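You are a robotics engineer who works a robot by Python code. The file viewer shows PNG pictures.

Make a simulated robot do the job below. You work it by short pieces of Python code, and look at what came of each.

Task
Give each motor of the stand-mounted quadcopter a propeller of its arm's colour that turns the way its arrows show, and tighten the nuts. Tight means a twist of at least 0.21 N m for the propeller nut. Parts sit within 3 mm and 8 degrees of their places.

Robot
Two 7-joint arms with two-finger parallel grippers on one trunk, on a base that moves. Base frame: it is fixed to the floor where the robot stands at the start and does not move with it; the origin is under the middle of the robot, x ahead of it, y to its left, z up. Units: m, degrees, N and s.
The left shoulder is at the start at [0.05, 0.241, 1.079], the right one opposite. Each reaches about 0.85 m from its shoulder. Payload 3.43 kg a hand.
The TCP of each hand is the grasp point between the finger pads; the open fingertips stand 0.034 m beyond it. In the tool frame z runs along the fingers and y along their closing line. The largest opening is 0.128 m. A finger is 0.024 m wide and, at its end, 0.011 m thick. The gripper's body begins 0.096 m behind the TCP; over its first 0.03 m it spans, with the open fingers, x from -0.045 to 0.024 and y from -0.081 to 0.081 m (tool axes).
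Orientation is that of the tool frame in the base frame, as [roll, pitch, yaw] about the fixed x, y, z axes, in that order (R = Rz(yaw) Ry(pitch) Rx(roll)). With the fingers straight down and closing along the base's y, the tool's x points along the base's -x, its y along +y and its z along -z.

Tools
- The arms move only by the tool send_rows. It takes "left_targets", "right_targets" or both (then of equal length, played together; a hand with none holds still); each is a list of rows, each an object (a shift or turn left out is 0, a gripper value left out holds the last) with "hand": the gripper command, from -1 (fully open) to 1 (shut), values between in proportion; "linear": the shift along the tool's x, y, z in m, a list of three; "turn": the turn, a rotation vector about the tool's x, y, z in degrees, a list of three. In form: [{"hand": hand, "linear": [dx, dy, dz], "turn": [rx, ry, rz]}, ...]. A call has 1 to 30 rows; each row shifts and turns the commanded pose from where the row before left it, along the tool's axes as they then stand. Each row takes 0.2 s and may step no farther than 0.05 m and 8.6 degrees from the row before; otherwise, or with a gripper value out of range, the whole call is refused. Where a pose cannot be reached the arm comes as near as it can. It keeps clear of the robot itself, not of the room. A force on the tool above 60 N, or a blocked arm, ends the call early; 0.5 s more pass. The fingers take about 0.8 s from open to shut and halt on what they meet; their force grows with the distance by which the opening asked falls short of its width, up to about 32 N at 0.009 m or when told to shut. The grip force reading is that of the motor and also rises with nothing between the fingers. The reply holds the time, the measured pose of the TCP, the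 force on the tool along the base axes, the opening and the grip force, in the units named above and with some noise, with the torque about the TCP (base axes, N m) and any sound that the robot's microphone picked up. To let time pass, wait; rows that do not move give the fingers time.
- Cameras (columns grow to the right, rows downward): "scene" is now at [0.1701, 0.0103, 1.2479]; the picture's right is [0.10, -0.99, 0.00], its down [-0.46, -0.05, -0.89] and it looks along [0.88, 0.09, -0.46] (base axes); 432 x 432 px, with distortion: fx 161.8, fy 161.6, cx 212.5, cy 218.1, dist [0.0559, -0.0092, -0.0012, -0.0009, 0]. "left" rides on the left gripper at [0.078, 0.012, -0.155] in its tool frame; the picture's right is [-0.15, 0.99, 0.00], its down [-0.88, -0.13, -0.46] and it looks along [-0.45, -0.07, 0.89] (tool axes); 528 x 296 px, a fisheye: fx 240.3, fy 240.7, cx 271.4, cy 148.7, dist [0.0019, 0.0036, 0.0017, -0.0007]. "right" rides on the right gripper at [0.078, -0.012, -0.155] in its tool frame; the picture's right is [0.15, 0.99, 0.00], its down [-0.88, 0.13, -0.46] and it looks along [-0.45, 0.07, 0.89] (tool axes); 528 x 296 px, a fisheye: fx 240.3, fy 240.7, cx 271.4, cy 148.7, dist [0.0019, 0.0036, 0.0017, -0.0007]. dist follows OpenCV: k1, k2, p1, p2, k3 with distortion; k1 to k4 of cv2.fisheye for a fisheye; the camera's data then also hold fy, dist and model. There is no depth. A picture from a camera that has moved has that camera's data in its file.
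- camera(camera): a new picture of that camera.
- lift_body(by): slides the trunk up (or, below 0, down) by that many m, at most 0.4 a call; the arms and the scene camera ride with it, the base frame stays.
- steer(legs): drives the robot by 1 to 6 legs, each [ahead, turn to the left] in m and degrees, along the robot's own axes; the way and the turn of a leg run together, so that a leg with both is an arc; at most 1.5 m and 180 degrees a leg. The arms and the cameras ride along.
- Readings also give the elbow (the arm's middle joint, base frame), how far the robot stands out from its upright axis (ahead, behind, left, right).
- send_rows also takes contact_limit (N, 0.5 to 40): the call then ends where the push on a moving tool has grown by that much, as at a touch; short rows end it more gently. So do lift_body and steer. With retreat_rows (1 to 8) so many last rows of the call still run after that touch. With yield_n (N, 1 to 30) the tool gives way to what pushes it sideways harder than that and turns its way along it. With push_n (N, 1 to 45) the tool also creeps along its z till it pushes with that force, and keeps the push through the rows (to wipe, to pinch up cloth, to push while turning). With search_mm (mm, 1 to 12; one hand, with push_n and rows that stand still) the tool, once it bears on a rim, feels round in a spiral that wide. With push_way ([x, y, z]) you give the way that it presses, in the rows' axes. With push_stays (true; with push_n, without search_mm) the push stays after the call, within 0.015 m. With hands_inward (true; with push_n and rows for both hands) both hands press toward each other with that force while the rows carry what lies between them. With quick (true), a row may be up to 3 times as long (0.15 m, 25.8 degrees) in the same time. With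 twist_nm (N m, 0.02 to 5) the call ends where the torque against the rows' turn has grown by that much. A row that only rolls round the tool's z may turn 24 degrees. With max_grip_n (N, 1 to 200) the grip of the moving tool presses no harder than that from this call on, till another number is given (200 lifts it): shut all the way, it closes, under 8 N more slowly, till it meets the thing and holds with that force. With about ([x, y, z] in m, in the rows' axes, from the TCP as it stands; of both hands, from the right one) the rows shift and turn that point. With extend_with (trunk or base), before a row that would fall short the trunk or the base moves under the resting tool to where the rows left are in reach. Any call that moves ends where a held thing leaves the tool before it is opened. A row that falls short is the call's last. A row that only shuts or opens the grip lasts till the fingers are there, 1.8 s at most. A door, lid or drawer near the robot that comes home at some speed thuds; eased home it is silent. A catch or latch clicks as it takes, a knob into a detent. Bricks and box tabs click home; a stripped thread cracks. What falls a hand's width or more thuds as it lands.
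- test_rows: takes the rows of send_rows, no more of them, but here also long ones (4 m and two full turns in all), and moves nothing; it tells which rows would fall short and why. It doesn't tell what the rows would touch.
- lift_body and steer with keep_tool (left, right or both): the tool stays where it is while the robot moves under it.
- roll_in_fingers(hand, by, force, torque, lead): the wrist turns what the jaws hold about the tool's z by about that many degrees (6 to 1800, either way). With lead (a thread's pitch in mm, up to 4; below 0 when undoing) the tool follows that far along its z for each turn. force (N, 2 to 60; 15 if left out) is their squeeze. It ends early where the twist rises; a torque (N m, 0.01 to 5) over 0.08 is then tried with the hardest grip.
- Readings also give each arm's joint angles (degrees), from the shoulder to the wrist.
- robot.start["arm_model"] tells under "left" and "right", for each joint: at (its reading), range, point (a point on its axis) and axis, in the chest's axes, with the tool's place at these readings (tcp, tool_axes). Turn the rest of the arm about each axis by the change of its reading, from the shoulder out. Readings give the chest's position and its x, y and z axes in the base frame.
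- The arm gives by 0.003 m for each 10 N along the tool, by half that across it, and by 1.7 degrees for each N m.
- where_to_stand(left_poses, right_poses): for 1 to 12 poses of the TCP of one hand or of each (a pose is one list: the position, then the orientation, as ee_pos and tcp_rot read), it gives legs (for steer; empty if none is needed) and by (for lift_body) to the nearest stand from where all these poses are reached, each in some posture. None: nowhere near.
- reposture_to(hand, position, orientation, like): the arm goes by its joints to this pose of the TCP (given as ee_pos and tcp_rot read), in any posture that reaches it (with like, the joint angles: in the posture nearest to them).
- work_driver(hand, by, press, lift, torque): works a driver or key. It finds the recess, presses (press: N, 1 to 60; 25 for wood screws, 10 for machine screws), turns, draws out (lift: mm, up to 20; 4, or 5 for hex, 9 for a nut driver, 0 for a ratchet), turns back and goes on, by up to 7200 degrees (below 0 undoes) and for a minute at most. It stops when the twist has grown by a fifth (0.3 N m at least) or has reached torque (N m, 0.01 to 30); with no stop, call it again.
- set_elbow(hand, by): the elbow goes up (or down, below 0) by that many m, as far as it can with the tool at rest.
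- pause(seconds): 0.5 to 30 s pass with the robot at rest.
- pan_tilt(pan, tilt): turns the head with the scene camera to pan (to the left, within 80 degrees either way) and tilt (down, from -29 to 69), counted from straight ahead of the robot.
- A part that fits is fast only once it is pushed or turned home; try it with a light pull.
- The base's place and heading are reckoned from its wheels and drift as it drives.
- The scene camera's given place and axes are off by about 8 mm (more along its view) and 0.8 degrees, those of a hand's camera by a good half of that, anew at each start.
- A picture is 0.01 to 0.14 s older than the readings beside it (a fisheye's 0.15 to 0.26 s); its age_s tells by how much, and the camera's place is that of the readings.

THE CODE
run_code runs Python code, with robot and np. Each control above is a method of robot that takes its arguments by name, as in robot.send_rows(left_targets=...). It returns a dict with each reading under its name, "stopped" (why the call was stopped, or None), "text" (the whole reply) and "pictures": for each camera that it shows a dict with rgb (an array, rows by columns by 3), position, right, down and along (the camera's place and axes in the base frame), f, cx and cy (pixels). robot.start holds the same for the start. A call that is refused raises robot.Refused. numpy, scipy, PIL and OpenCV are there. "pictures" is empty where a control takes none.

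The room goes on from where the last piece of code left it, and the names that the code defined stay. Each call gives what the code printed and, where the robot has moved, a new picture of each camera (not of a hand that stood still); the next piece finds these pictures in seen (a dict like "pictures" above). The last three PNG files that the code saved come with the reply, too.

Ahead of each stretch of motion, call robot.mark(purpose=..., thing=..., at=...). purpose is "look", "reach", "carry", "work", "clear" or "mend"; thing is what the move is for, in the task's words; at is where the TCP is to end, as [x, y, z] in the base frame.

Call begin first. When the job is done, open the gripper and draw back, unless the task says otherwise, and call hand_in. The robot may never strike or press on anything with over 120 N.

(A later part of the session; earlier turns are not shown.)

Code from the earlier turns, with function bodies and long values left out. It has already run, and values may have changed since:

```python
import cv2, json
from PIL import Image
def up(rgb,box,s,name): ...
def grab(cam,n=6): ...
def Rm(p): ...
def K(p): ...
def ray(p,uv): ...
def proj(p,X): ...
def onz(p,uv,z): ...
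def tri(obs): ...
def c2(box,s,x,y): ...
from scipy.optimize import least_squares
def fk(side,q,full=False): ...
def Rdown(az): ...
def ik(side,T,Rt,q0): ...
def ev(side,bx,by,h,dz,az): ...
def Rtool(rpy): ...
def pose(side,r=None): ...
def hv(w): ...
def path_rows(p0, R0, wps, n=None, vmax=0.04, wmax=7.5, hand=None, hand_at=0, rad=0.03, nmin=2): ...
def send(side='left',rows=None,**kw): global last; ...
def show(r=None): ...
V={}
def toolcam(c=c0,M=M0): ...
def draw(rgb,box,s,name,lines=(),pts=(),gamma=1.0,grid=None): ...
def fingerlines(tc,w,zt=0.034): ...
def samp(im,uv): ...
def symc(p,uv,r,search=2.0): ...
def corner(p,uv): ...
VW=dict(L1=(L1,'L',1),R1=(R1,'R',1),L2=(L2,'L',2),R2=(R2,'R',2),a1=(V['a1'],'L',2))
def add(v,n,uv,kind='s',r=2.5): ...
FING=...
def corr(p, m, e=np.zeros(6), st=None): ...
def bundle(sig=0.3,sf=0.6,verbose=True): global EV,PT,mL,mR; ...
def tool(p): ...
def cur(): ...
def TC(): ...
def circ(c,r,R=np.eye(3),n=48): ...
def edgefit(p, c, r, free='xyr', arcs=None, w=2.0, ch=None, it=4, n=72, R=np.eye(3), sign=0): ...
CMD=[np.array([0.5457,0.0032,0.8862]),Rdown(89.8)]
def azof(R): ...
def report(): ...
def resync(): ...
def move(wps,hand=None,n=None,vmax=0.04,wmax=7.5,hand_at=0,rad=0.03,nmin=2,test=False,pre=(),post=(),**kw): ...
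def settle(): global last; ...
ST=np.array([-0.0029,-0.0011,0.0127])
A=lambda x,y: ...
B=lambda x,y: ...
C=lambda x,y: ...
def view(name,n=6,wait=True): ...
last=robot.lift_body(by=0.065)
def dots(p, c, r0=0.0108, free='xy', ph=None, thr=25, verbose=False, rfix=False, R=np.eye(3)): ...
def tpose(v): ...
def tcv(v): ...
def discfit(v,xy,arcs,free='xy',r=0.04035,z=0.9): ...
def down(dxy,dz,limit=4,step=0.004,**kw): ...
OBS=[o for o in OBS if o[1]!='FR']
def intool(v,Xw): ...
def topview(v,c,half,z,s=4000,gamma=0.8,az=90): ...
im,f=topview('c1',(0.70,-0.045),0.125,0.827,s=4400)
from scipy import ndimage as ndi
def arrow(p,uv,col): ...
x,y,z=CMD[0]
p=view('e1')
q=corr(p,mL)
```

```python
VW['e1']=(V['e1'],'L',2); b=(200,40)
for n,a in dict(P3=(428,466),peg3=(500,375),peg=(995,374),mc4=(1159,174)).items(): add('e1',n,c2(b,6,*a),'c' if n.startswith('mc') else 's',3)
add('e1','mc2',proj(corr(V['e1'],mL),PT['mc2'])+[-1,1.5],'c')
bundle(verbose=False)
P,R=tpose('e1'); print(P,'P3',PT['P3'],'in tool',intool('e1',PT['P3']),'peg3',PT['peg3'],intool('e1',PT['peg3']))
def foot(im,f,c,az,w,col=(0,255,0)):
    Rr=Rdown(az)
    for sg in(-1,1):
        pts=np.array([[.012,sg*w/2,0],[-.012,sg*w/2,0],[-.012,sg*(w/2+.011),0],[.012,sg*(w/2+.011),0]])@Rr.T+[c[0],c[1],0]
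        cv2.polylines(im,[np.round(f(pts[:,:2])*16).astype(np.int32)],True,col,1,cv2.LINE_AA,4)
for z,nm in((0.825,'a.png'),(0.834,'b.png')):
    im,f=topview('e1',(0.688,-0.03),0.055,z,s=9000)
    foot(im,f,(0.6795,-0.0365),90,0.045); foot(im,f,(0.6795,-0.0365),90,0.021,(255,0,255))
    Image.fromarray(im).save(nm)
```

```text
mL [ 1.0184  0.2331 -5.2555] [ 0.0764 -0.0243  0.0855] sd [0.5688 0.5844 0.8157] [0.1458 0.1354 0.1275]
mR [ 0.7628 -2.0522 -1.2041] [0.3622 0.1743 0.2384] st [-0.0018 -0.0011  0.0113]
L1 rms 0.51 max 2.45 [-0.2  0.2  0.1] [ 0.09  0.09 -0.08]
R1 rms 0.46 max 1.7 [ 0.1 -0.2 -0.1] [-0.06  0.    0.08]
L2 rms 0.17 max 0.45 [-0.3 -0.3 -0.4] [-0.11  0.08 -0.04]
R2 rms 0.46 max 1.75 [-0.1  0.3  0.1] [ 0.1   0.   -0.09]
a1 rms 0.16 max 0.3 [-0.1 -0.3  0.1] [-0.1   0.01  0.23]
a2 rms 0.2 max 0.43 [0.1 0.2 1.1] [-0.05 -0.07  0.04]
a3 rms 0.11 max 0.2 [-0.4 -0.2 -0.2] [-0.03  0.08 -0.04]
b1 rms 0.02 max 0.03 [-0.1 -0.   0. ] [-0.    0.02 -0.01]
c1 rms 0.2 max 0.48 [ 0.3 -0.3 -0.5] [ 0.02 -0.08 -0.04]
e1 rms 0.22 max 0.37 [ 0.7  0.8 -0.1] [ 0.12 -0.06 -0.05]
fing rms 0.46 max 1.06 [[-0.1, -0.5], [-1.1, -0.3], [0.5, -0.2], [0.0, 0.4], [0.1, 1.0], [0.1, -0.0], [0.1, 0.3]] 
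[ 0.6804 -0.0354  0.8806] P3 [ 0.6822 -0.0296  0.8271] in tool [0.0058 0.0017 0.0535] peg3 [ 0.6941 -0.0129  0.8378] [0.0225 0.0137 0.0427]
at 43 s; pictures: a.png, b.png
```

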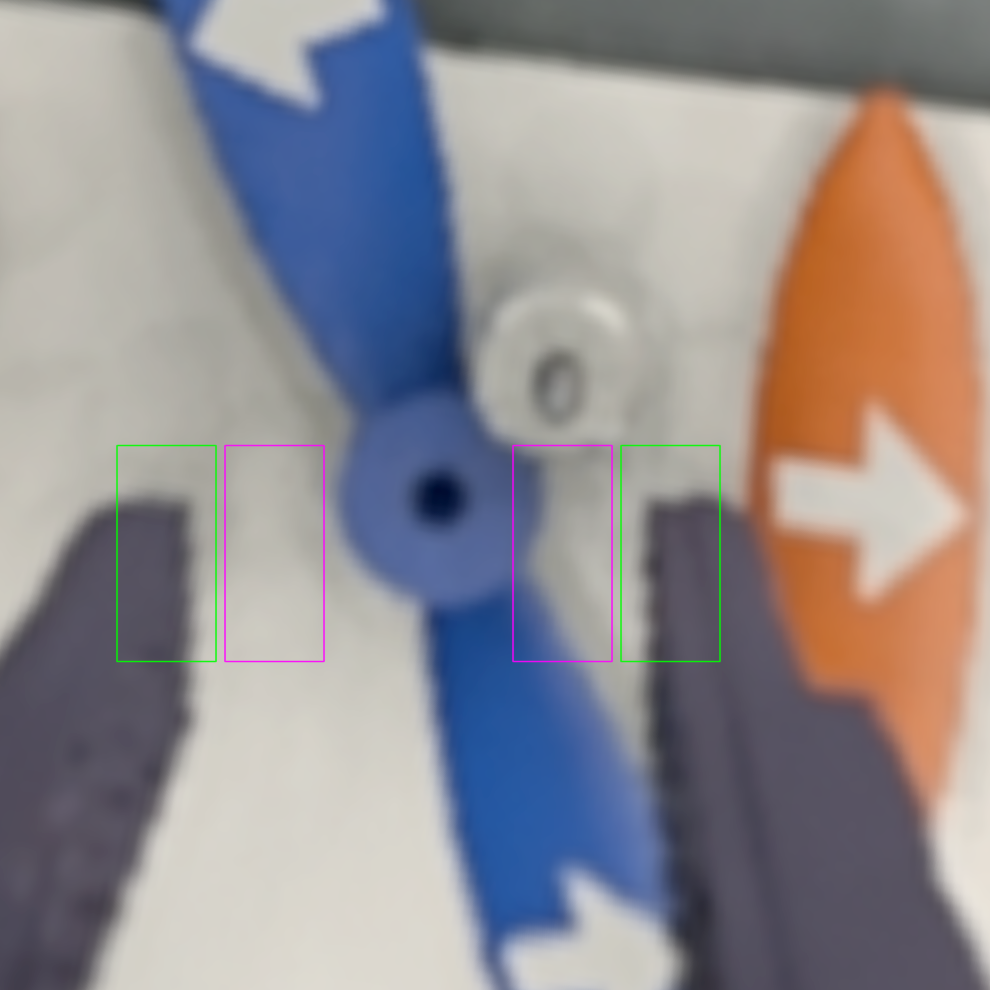

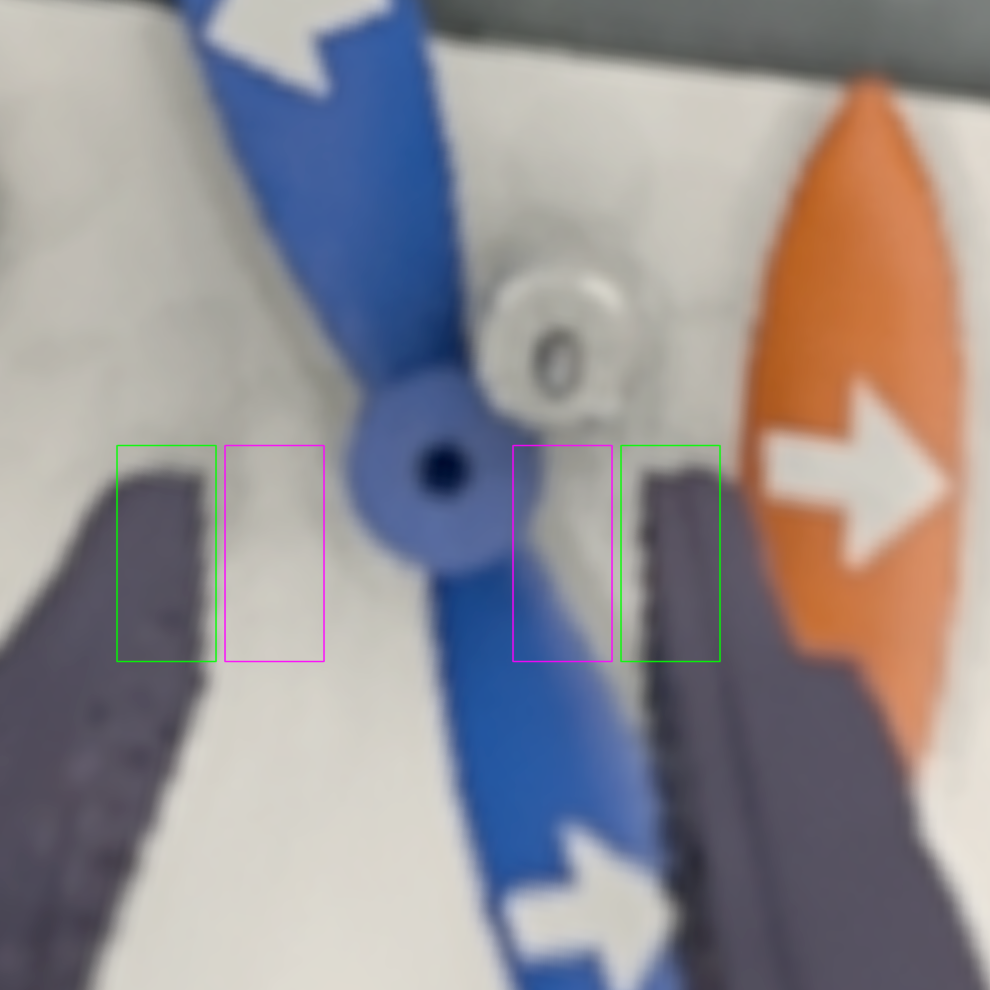

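```python
down([-0.0009,-0.0011],0.030,limit=3,step=0.005)
p=view('e2'); show()
draw(p['rgb'],(200,60,360,200),7,'a.png',fingerlines(TC(),last['left_opening']),gamma=0.8)
```

```text
t 45.0 stop: stopped in row 7 (left hand): the force on the tool changed by as much as was asked; the commanded pose now lies on the row's line, as far along as the tool got | pos [0.6781, -0.0375, 0.8606] [-179.9, 0.2, 90.0] F [-0.7, 0.1, -0.1] T [0.01, 0.0, -0.02] open 0.0451 0.1 q [74.9, 38.7, -81.2, 112.1, 78.9, -93.6, 6.1] elb [0.6894, 0.2596, 1.0818] chest z 1.1444
   >> left joints allow a turn about the tool's z of: [180.0, -170.0]
   >> stopped in row 7 (left hand): the force on the tool changed by as much as was asked; the commanded pose now lies on the row's line, as far along as the tool got
   cam pose [ 0.678  -0.0385  0.8606] - CMD mm [-0.1 -0.9  9.6] read-CMD [0.  0.1 9.6] tilt [-0.12 -0.05] az 90.1
t 45.5 stop: None | pos [0.6781, -0.0375, 0.8606] [-179.9, 0.2, 90.0] F [0.1, -0.1, -0.7] T [0.0, -0.04, 0.01] open 0.0451 0.2 q [74.9, 38.8, -81.2, 112.1, 78.9, -93.6, 6.1] elb [0.6894, 0.2596, 1.0818] chest z 1.1444
at 46 s; pictures: scene, left, a.png
```

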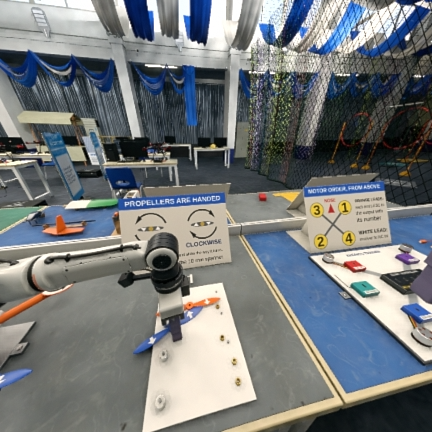

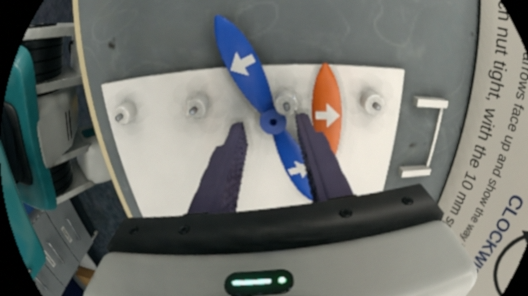

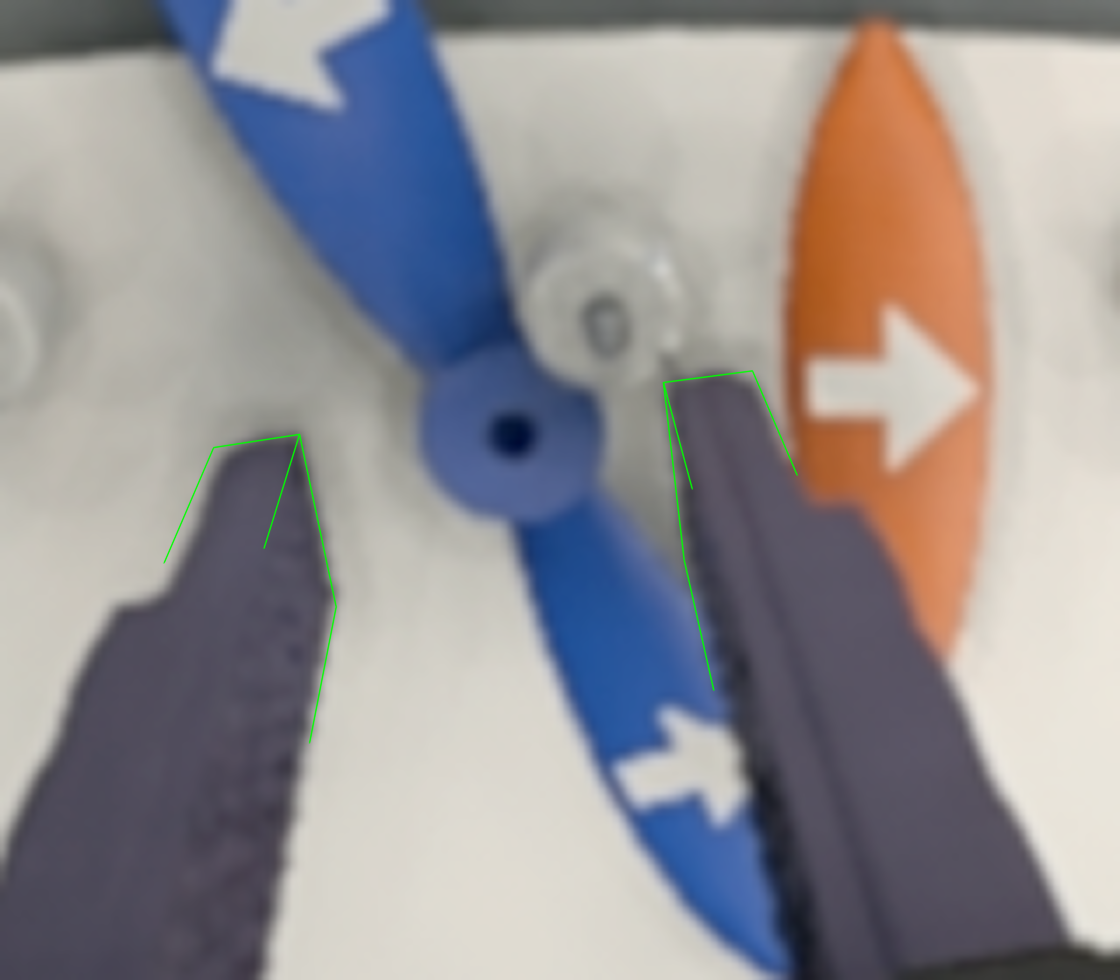

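```python
robot.mark(purpose="look",thing="blue anticlockwise propeller",at=[*CMD[0]])
send('left',[dict(linear=[0,0,0.0017])]+[dict(linear=[0,0,0])]*3)
CMD[0][2]-=0.0017
Fs=[];Ts=[]
for i in range(3):
    settle();Fs.append(last['left_wrist_force']);Ts.append(last['left_wrist_torque'])
print(np.mean(Fs,0),np.mean(Ts,0),Ts); report()
p=view('e3',wait=False)
print('image change',np.abs(V['e3']['rgb'].astype(int)-V['e2']['rgb']).mean())
d=np.clip(128+3*(V['e3']['rgb'].astype(int)-V['e2']['rgb']),0,255).astype(np.uint8)
draw(d,(180,0,440,220),4,'a.png')
S=grab('scene',12); draw(S['rgb'],(130,290,230,370),12,'b.png',gamma=0.8)
Rr=grab('right',12); draw(Rr['rgb'],(380,60,528,200),8,'c.png',gamma=0.8)
```

```text
t 46.4 stop: None | pos [0.6781, -0.0376, 0.8605] [180.0, 0.1, 90.0] F [-1.4, 0.3, 4.7] T [0.07, 0.01, 0.01] open 0.0448 0.1 q [74.9, 38.7, -81.2, 112.1, 78.8, -93.6, 6.1] elb [0.6894, 0.2596, 1.0818] chest z 1.144
   >> left joints allow a turn about the tool's z of: [180.0, -170.0]
[-0.2333 -0.0333  4.3   ] [ 0.05   -0.0333  0.02  ] [[0.03, -0.04, 0.01], [0.06, -0.03, 0.03], [0.06, -0.03, 0.02]]
   cam pose [ 0.678  -0.0385  0.8605] - CMD mm [-0.1 -0.9  1.6] read-CMD [ 0.  -0.   1.6] tilt [-0.04 -0.02] az 90.2
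image change 2.4215444137319135
at 48 s; pictures: scene, a.png, b.png, c.png
```

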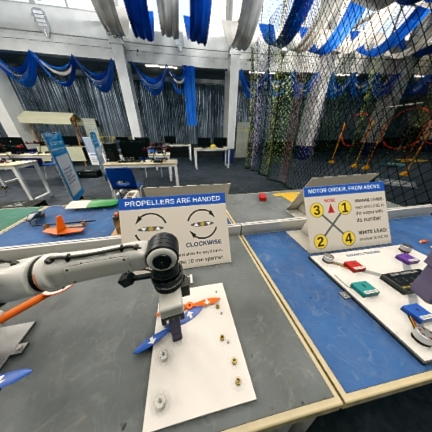

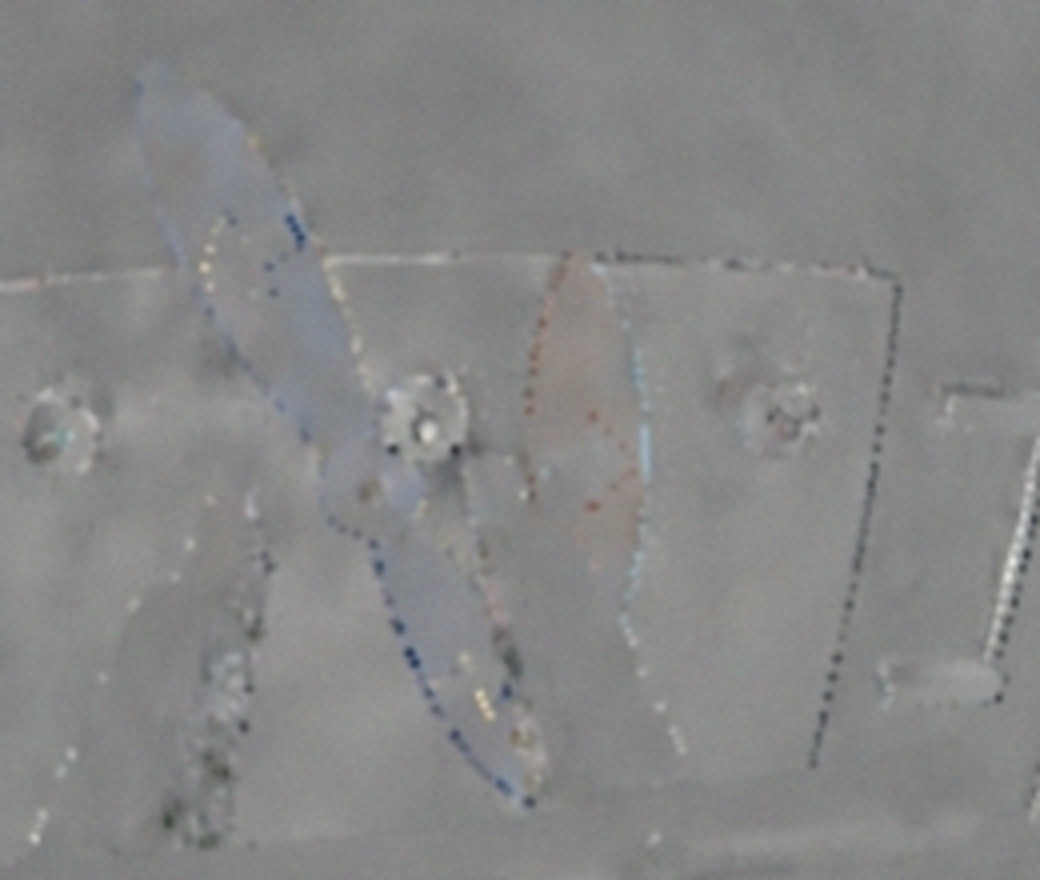

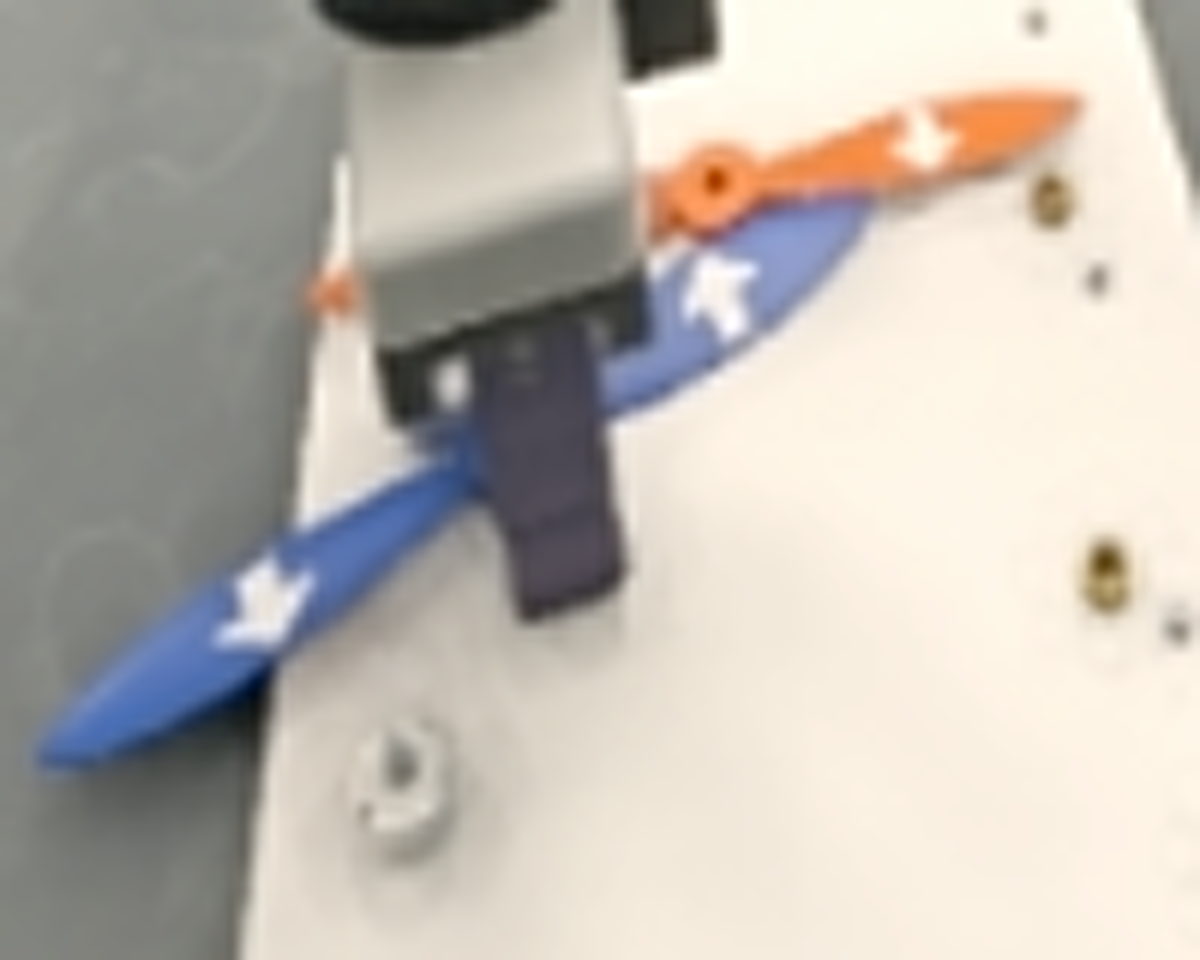

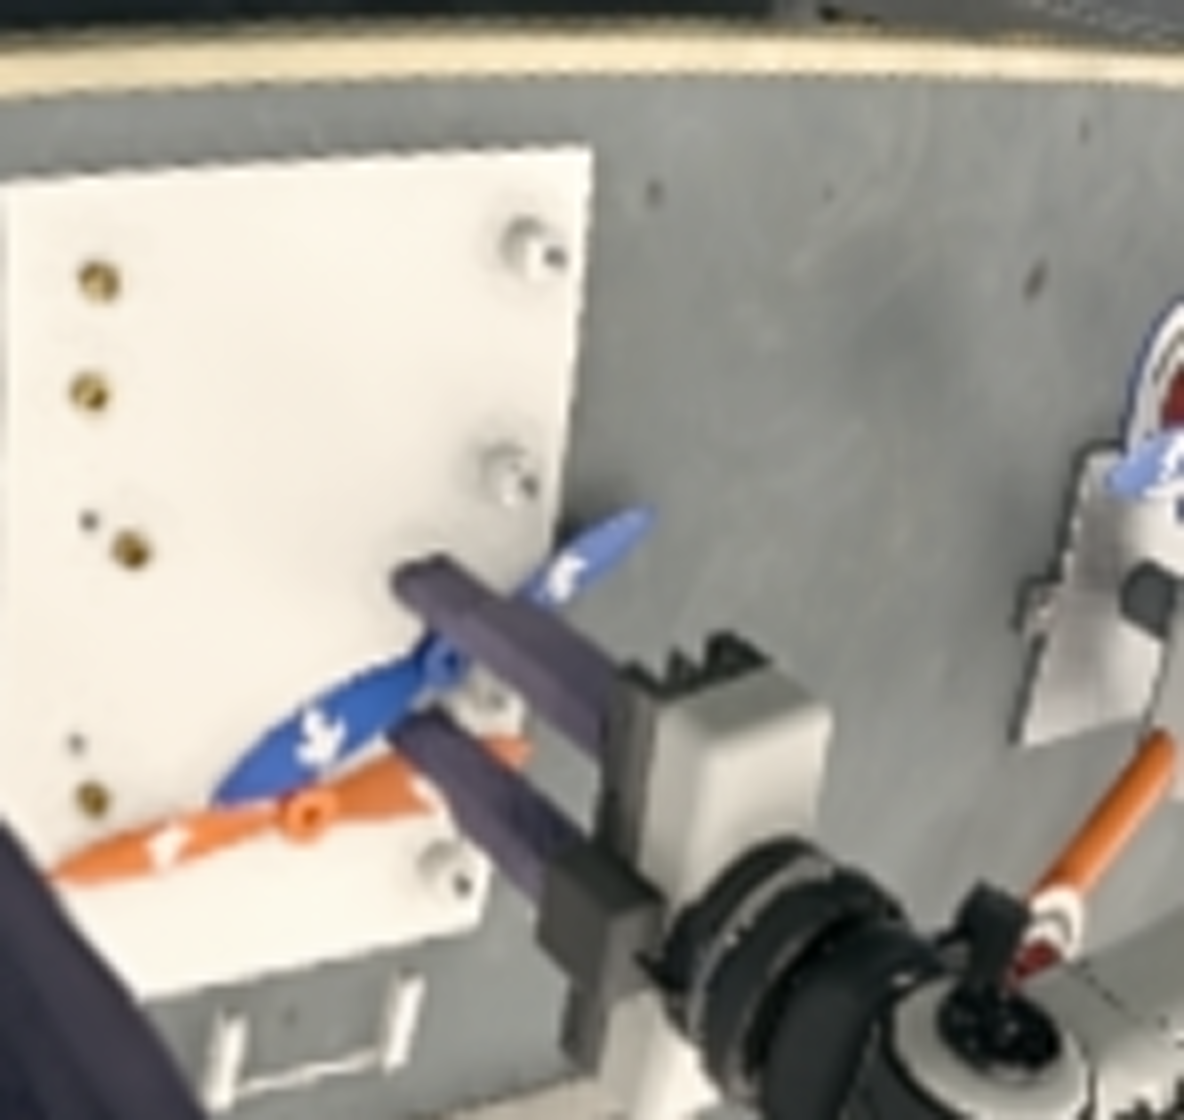

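```python
VW['R4']=(Rr,'R',2); b=(380,60)
for n,a in dict(N1=(98,281),N2=(89,392),N3=(132,549),N4=(92,800),pin3=(90,520),pin4=(76,743),P3=(447,660),P4=(308,816),mc2=(592,147),peg=(461,880)).items(): add('R4',n,c2(b,8,*a),'c' if n.startswith('mc') else 's',2.5)
VW['e3']=(V['e3'],'L',2)
add('e3','P3',c2((200,60),7,512,436),'s',3);add('e3','peg3',c2((200,60),7,606,325),'s',3)
for n in ['peg','mc4','mc2']: add('e3',n,proj(corr(V['e3'],mL),PT[n]),'c' if n.startswith('mc') else 's',3)
bundle(verbose=True)
q=corr(Rr,mR,EV['R4']); P,R=tpose('e3'); print(P)
def fbox(P,R,w,zt):
    L=[]
    for sg in(-1,1):
        y=sg*w/2;y2=sg*(w/2+0.009)
        L.append(P+np.array([[.012,y,zt],[-.012,y,zt],[-.012,y2,zt],[.012,y2,zt],[.012,y,zt]])@R.T)
    return L
draw(Rr['rgb'],(415,115,465,170),20,'a.png',[proj(q,l) for l in fbox(P,R,0.045,0.034)]+[(proj(q,l),(255,0,0)) for l in fbox(P,R,0.045,0.041)],[proj(q,PT['P3'])],gamma=0.8)
```

```text
mL [ 1.0682  0.1644 -5.2915] [ 0.0577 -0.0401  0.1165] sd [0.5405 0.5732 0.815 ] [0.1427 0.1275 0.1229]
mR [ 1.2858 -2.1434 -0.9651] [0.3629 0.1421 0.2622] st [-0.002  -0.0013  0.0116]
L1 rms 0.51 max 2.49 [-0.1  0.2  0. ] [ 0.09  0.09 -0.08]
R1 rms 0.45 max 1.65 [ 0.1 -0.2 -0.1] [-0.06 -0.01  0.08]
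L2 rms 0.17 max 0.46 [-0.4 -0.3 -0.4] [-0.11  0.1  -0.03]
R2 rms 0.46 max 1.74 [-0.1  0.4  0.1] [ 0.1   0.01 -0.07]
a1 rms 0.16 max 0.32 [-0.1 -0.3  0.1] [-0.11  0.02  0.23]
a2 rms 0.22 max 0.43 [0.  0.2 1.2] [-0.05 -0.07  0.05]
a3 rms 0.12 max 0.3 [-0.4 -0.2 -0.1] [-0.03  0.08 -0.04]
b1 rms 0.02 max 0.03 [-0.1  0.   0. ] [-0.    0.02 -0.01]
c1 rms 0.25 max 0.58 [ 0.3 -0.4 -0.5] [ 0.02 -0.07 -0.05]
e1 rms 0.29 max 0.53 [ 0.8  0.6 -0.3] [ 0.12 -0.03 -0.04]
R4 rms 0.3 max 1.09 [ 0.1 -0.1 -0. ] [ 0.01  0.01 -0.03]
e3 rms 0.63 max 1.62 [0.1 0.2 0.2] [-0.01 -0.07 -0.05]
fing rms 0.47 max 1.07 [[-0.1, -0.5], [-1.1, -0.3], [0.5, -0.2], [0.1, 0.4], [0.1, 1.0], [0.0, -0.1], [0.1, 0.3]] 
N1 [ 0.5264 -0.1553  0.8242]
N2 [ 0.5597 -0.1615  0.8244]
N3 [ 0.6133 -0.1517  0.8247]
N4 [ 0.6975 -0.1678  0.8245]
NR [0.6256 0.3015 0.9254]
P1 [0.5458 0.0041 0.8438]
P2 [ 0.6202 -0.005   0.8434]
P3 [ 0.6821 -0.0297  0.8269]
P4 [ 0.7262 -0.0855  0.8287]
mc1 [ 0.4942 -0.1813  0.8209]
mc2 [0.52   0.0379 0.8207]
mc4 [0.8083 0.0034 0.8182]
peg [ 0.7691 -0.0221  0.8376]
peg3 [ 0.6945 -0.0136  0.837 ]
pin3 [ 0.6016 -0.1639  0.8224]
pin4 [ 0.6758 -0.1722  0.8225]
pin5 [ 0.7501 -0.1812  0.8221]
[ 0.6782 -0.0376  0.8599]
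at 48 s; pictures: a.png
```

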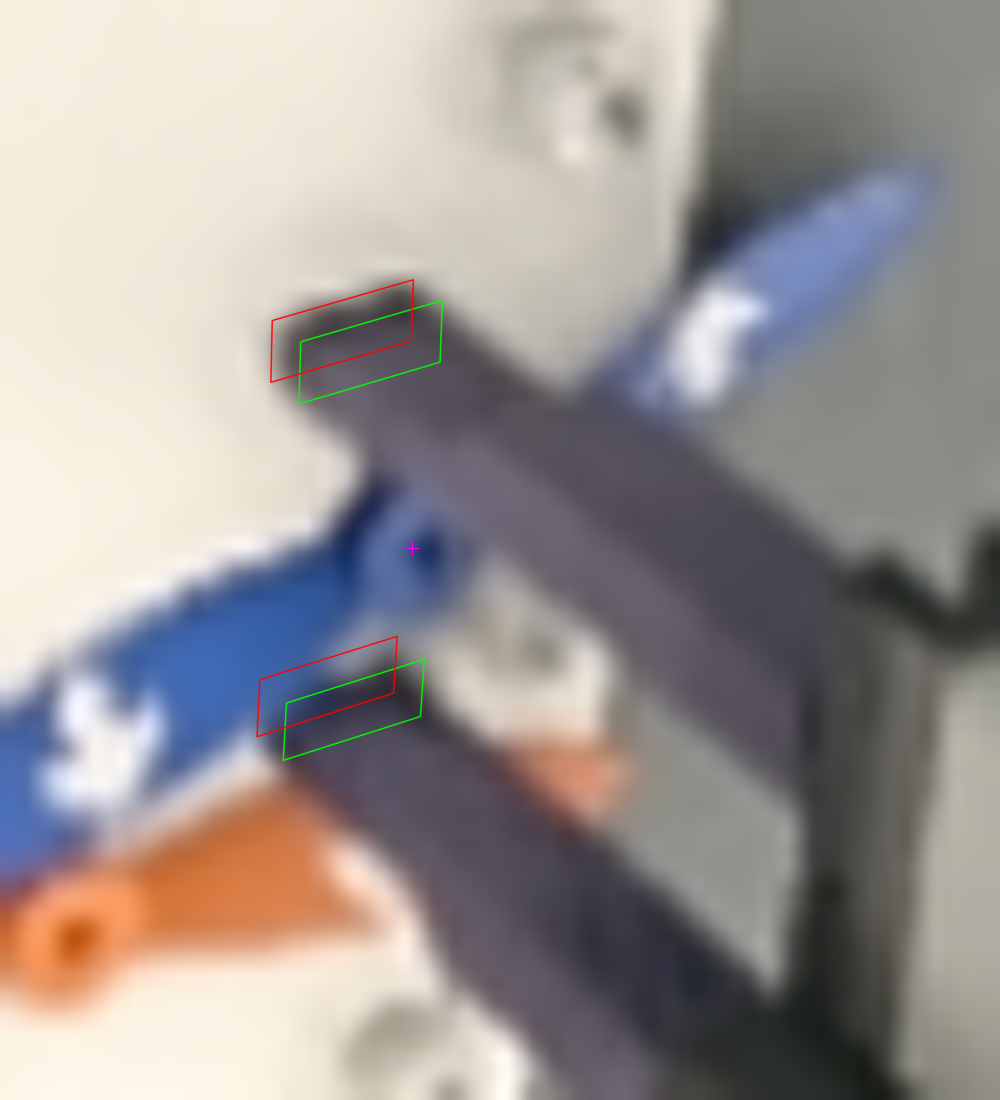

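```python
# touches: (view, point whose z is the touched surface)
VW['b4']=(V['b4'],'L',2)
TOUCH=[('e3','mc2',-0.0003),('b4','NR',0.0)]
def bundle(sig=0.3,sf=0.6,verbose=False,show_views=True):
    global mL,mR,PT,EV,ST,FP
    names=sorted({n for v,n,u in OBS if sum(1 for o in OBS if o[1]==n)>1}); vs=list(VW)
    X0=np.array([tri([(VW[v][0],u) for v,m,u in OBS if m==n])[0] for n in names])
    by={v:([names.index(n) for vv,n,u in OBS if vv==v and n in names],np.array([u for vv,n,u in OBS if vv==v and n in names])) for v in vs}
    def un(x): return x[:6],x[6:12],x[12:15],x[15:17],x[17:17+6*len(vs)].reshape(-1,6),x[17+6*len(vs):].reshape(-1,3)
    FX=np.array([F[0] for F in FING]);FU=np.array([F[1] for F in FING])
    def f(x,det=False):
        a,b,st,fp,E,X=un(x);res=[];D={}
        for i,v in enumerate(vs):
            p,k,s=VW[v]
            if len(by[v][0])==0: continue
            q=corr(p,a if k=='L' else b,E[i],st if s==1 else None)
            d=(proj(q,X[by[v][0]]).reshape(-1,2)-by[v][1]);D[v]=d;res.append(d.ravel()/sig)
        F=FX.copy();F[:,1]=F[:,1]*(1+fp[0])+np.sign(F[:,1])*fp[1]
        d=proj(corr(toolcam(),a),F)-FU;D['fing']=d;res.append(d.ravel()/sf)
        t=np.array([tool(VW[v][0])[0][2]+E[vs.index(v)][2]-0.034-X[names.index(n)][2]-dz for v,n,dz in TOUCH]);D['touch']=t*1e3;res.append(t/0.0003)
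        pr=np.array([.004,.004,.007]+[np.radians(.4)]*3)
        res+= [a/pr,b/pr,st/[.003,.003,.01],fp/[.03,.001],(E/np.array([.0007]*3+[np.radians(.12)]*3)).ravel()]
        return D if det else np.concatenate(res)
    x0=np.r_[np.zeros(17+6*len(vs)),X0.ravel()]
    s=least_squares(f,x0,x_scale=1e-3,loss='soft_l1',f_scale=2.0,max_nfev=30)
    mL,mR,ST,FP,E,X=un(s.x);PT=dict(zip(names,X));EV=dict(zip(vs,E))
    print('mL',mL[:3]*1e3,np.degrees(mL[3:]),'fp',FP,'cost',round(s.cost,1))
    D=f(s.x,True)
    if show_views:
      for v in D: print(v,'rms',np.sqrt((D[v]**2).mean()).round(2),'max',np.abs(D[v]).max().round(2),(EV[v][:3]*1e3).round(1) if v in EV else D[v].round(1).tolist(),np.degrees(EV[v][3:]).round(2) if v in EV else '')
    if verbose:
        for n in names: print(n,PT[n])
OBS=[o for o in OBS if not(o[1].startswith('peg') )]
bundle(verbose=True)
print(TC()['position'],proj(TC(),[0,0,0.034]))
```

```text
mL [  0.6105   0.327  -11.3005] [-0.0683  0.0584  0.1859] fp [0.0162 0.0007] cost 89.4
L1 rms 0.53 max 2.48 [-0.1  0.4  0.2] [ 0.09  0.05 -0.06]
R1 rms 0.46 max 1.69 [ 0.1 -0.4 -0. ] [-0.1  -0.01  0.07]
L2 rms 0.15 max 0.39 [-0.  -0.2 -0.5] [-0.05 -0.   -0.04]
R2 rms 0.46 max 1.74 [-0.   0.6  0. ] [ 0.1  -0.02 -0.08]
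a1 rms 0.17 max 0.31 [-0.2 -0.4  0. ] [-0.07  0.02  0.2 ]
a2 rms 0.22 max 0.38 [0.  0.1 1.2] [-0.05 -0.06  0.02]
a3 rms 0.06 max 0.09 [-0.4 -0.3 -0. ] [-0.03  0.06 -0.05]
b1 rms 0.03 max 0.04 [-0.2 -0.1  0.1] [-0.01  0.03 -0.01]
c1 rms 0.18 max 0.38 [-0.1 -0.2 -0.6] [ 0.01 -0.03 -0.04]
e1 rms 0.2 max 0.28 [ 0.6  0.8 -0.3] [ 0.09 -0.03 -0.02]
R4 rms 0.31 max 1.03 [ 0.1 -0.1  0. ] [ 0.02 -0.   -0.01]
e3 rms 0.14 max 0.22 [ 0.4 -0.1  0.2] [-0.01  0.01 -0.02]
fing rms 0.35 max 0.62 [[-0.4, -0.3], [-0.4, -0.2], [0.1, -0.6], [0.3, 0.6], [0.1, 0.6], [0.1, 0.1], [0.1, -0.3]] 
touch rms 0.03 max 0.05 [0.0, 0.0] 
N1 [ 0.5265 -0.1532  0.8298]
N2 [ 0.5599 -0.1593  0.8299]
N3 [ 0.6134 -0.1497  0.8305]
N4 [ 0.6975 -0.1657  0.8306]
NR [0.6257 0.3034 0.931 ]
P1 [0.546  0.0061 0.8492]
P2 [ 0.6205 -0.003   0.8491]
P3 [ 0.6823 -0.0276  0.8327]
P4 [ 0.7264 -0.0835  0.8348]
mc1 [ 0.4944 -0.1792  0.826 ]
mc2 [0.5203 0.04   0.8261]
mc4 [0.8081 0.0054 0.8246]
pin3 [ 0.6017 -0.1618  0.828 ]
pin4 [ 0.6758 -0.1701  0.8285]
pin5 [ 0.7501 -0.1791  0.8281]
[ 0.0827  0.013  -0.1652] [270.3124 130.3684]
at 48 s; pictures: none, as the robot has not moved
```

```python
P,R=tpose('e3'); print(P,intool('e3',PT['P3']))
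for z,nm in((0.832,'a.png'),(0.841,'b.png')):
    im,f=topview('e1',(0.688,-0.03),0.055,z,s=9000)
    foot(im,f,P,90,0.045); foot(im,f,P+[0.001,0.003,0],90,0.021,(255,0,255)); foot(im,f,P+[0.001,0.003,0],90,0.045,(255,255,0))
    Image.fromarray(im).save(nm)
```

```text
[ 0.6785 -0.0379  0.8599] [0.0103 0.0038 0.0271]
at 48 s; pictures: a.png, b.png
```

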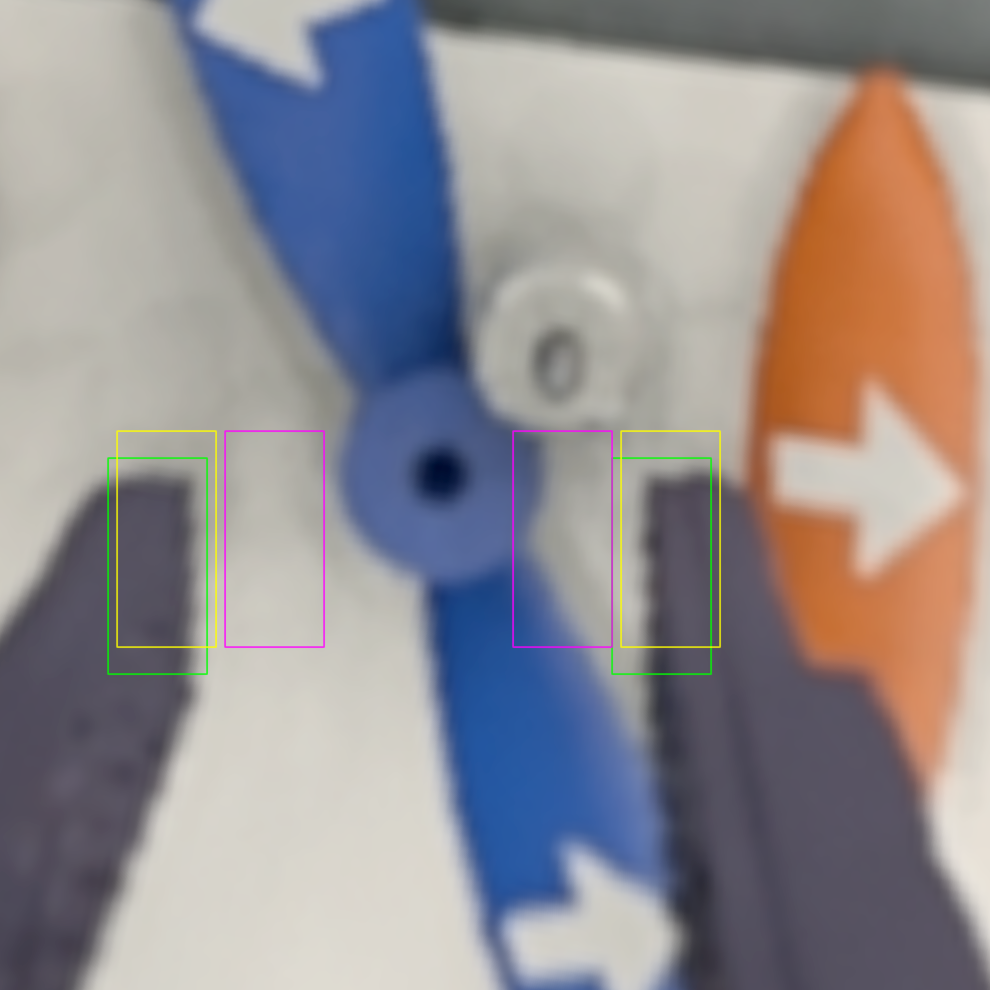

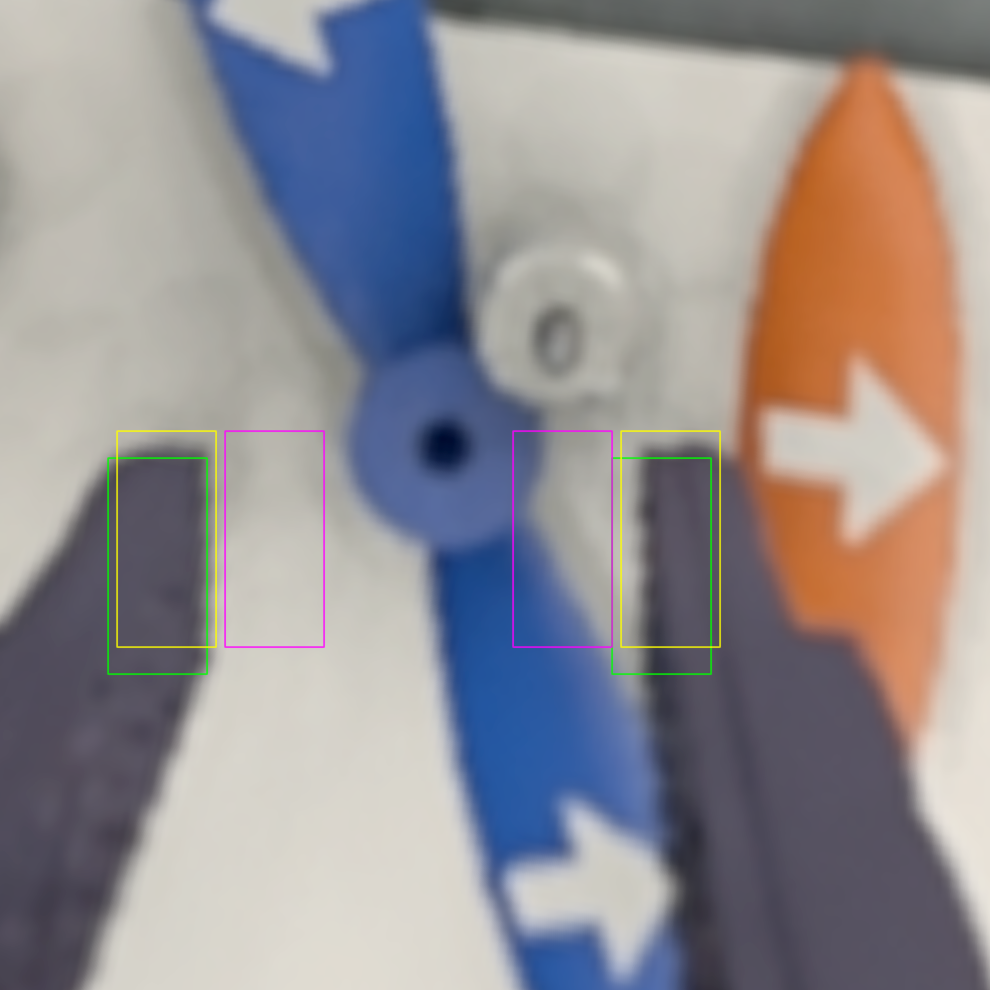

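```python
robot.mark(purpose="reach",thing="blue anticlockwise propeller",at=[0.6795,-0.034,0.861])
R=CMD[1]; d1=np.array([0,0,0.0024]); d2=np.array([0.001,0.004,0])
send('left',[dict(linear=list(map(float,R.T@d1))),dict(linear=list(map(float,R.T@d2))),dict(hand=1.0)],max_grip_n=7)
CMD[0]=CMD[0]+d1+d2
p=view('e4'); show()
draw(p['rgb'],(200,10,380,210),5,'a.png',gamma=0.8)
```

```text
t 51.2 stop: None | pos [0.6793, -0.0328, 0.8611] [-179.9, 0.2, 90.0] F [0.0, -0.2, 0.1] T [0.03, 0.03, 0.02] open 0.0207 5.4 q [74.8, 39.7, -81.1, 112.6, 79.0, -93.5, 5.7] elb [0.6912, 0.269, 1.0814] chest z 1.1439
   >> left joints allow a turn about the tool's z of: [180.0, -170.0]
t 51.7 stop: None | pos [0.6793, -0.0328, 0.8611] [-179.9, 0.2, 90.0] F [-0.1, -1.1, -0.3] T [-0.01, -0.01, -0.04] open 0.0207 5.4 q [74.8, 39.7, -81.1, 112.6, 79.0, -93.5, 5.7] elb [0.6912, 0.269, 1.0814] chest z 1.1439
at 52 s; pictures: scene, left, a.png
```

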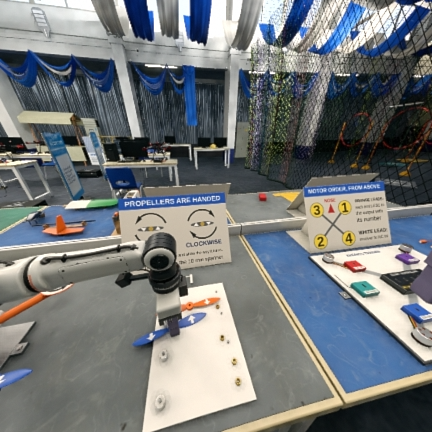

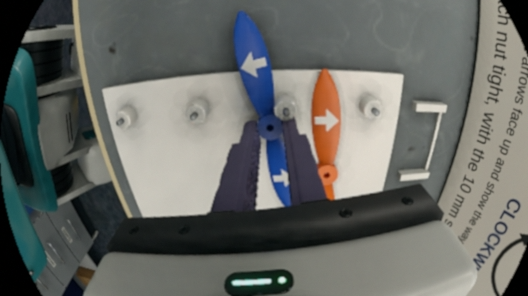

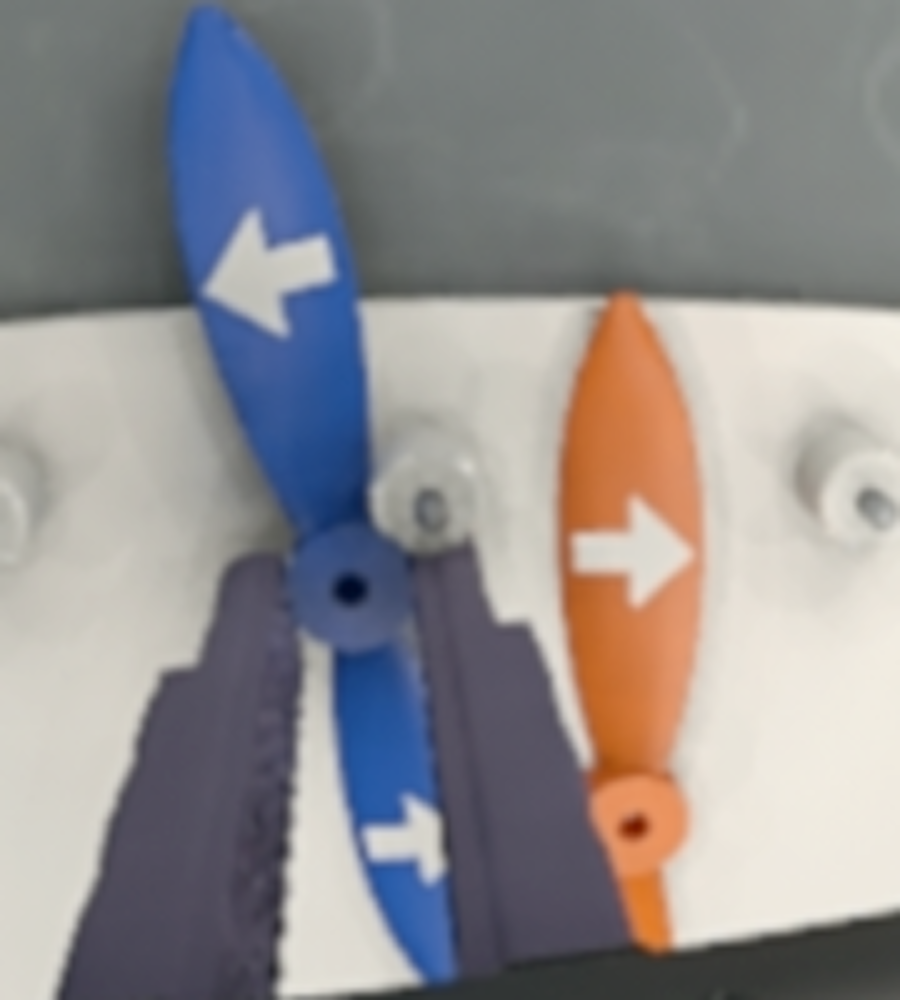

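```python
ZT=0.931; ZD=0.9055
MOT=dict(NR=np.array([0.6257,0.3034]),FR=np.array([0.8743,0.2733]),NL=np.array([0.6558,0.552]),FL=np.array([0.9044,0.522]))
robot.mark(purpose="carry",thing="blue anticlockwise propeller",at=[0.6558,0.547,0.966])
x,y,z=CMD[0]
move([([x,y,0.925],90),([0.68,0.10,1.005],90),([0.684,0.35,1.005],90),([0.684,0.531,1.0],90)],hand=1.0,rad=0.035,vmax=0.04,max_grip_n=28,pre=[dict(hand=1.0,linear=[0,0,-0.002])])
CMD[0]=CMD[0]+[0,0,0.002]
p=view('f1'); q=corr(p,mL)
draw(p['rgb'],(190,40,350,180),7,'a.png',[proj(q,circ([*MOT['NL'],ZD],0.04))],[proj(q,[[*MOT['NL'],ZT],[*MOT['NL'],0.9455]])],gamma=0.8)
```

```text
t 56.2 stop: None | pos [0.6842, 0.532, 0.9998] [-179.9, 0.2, 90.0] F [0.3, 0.1, 0.3] T [0.06, 0.03, 0.01] open 0.0201 23.4 q [76.4, 118.9, -67.6, 92.2, 97.1, -100.2, -90.8] elb [0.3905, 0.5043, 1.1827] chest z 1.1438
   >> left joints allow a turn about the tool's z of: [80.0, -260.0]
   cam pose [0.6835 0.5312 1.0012] - CMD mm [-0.5  0.2  1.2] read-CMD [ 0.2  1.  -0.2] tilt [-0.15 -0.1 ] az 90.0
at 57 s; pictures: scene, left, a.png
```

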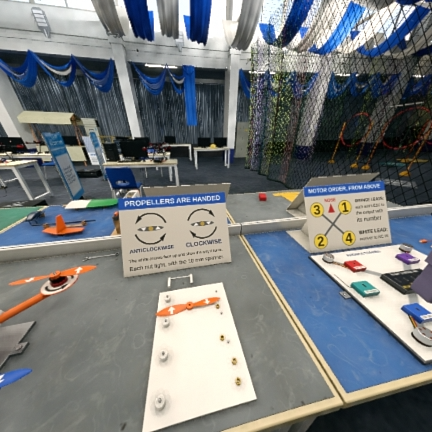

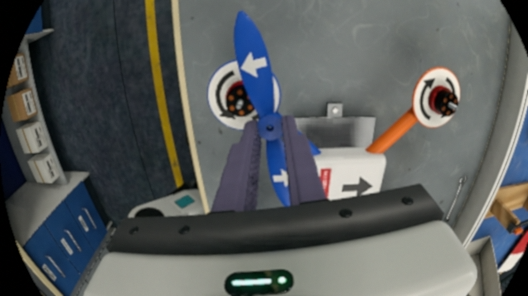

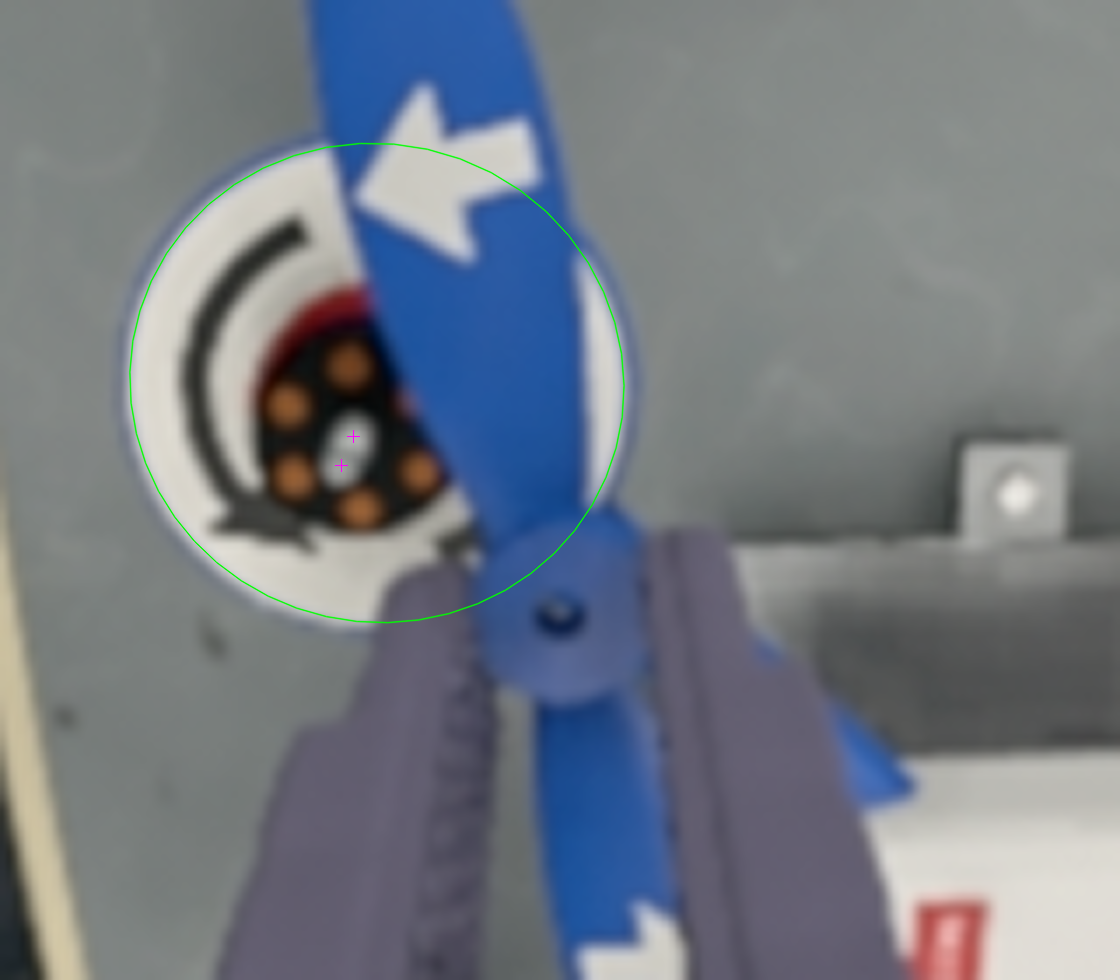

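```python
def discfit(v,xy,arcs,free='xyr',r=0.04035,z=None):
    q=corr(V[v],mL,EV.get(v,np.zeros(6)))
    return edgefit(q,[xy[0],xy[1],ZD if z is None else z],r,free,arcs=arcs,ch=[.3,.7,0],sign=-1,w=2.5,n=144)
q=corr(V['f1'],mL)
c,r,ph=dots(q,[*MOT['NL'],ZT],r0=0.0109,free='xyr',verbose=True)
print(discfit('f1',c,[(115,255),(-5,30)]))
hubpx=symc(V['f1'],c2((190,40),7,561,615),4.5,1); print(hubpx)
hub=onz(tcv('f1'),hubpx,0.0278); print('hub',hub)
P,R=tpose('f1'); d=c-(P+R@hub); tgt=CMD[0]+[d[0],d[1],0]; tgt[2]=CMD[0][2]+(0.9835-P[2]); print(tgt)
move([(tgt+[0,0,0.008],90),(tgt,90)],vmax=0.02,rad=0.008)
p=view('f2'); q=corr(p,mL)
cc,r,e=discfit('f2',c,[(-28,72),(150,208)]); print(cc,r,e)
P,R=tpose('f2'); hb=P+R@(hub+[0,0,.006]); print('hub world',hb,'offset',cc[:2]-hb[:2])
draw(p['rgb'],(215,55,325,165),9,'a.png',[proj(q,circ(cc,r))],gamma=0.8)
```

```text
dots [0 1 1 1 1 1] c [0.6558 0.5515 0.931 ] r 0.0109 ph 22.8 rms 0.1
(array([0.6556, 0.5515, 0.9055]), np.float64(0.040375557346407895), 0.10061889241085957)
[269.3844 128.2867]
hub [ 0.0046 -0.0001  0.0278]
[0.656  0.5467 0.9843]
t 58.0 stop: None | pos [0.6558, 0.546, 0.9833] [-179.9, 0.2, 90.0] F [-0.1, -0.8, -0.6] T [0.0, 0.0, -0.02] open 0.0201 23.2 q [77.8, 124.3, -72.6, 94.7, 97.5, -96.7, -94.2] elb [0.3575, 0.5053, 1.1819] chest z 1.1438
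   >> left joints allow a turn about the tool's z of: [70.0, -270.0]
   cam pose [0.6544 0.5474 0.9821] - CMD mm [-1.5  0.7 -2.2] read-CMD [-0.2 -0.7 -1. ] tilt [-0.18 -0.04] az 90.0
[0.656  0.5516 0.9055] 0.04028360642918449 0.08338321418535538
hub world [0.6554 0.5512 0.9498] offset [0.0006 0.0004]
at 59 s; pictures: scene, left, a.png
```

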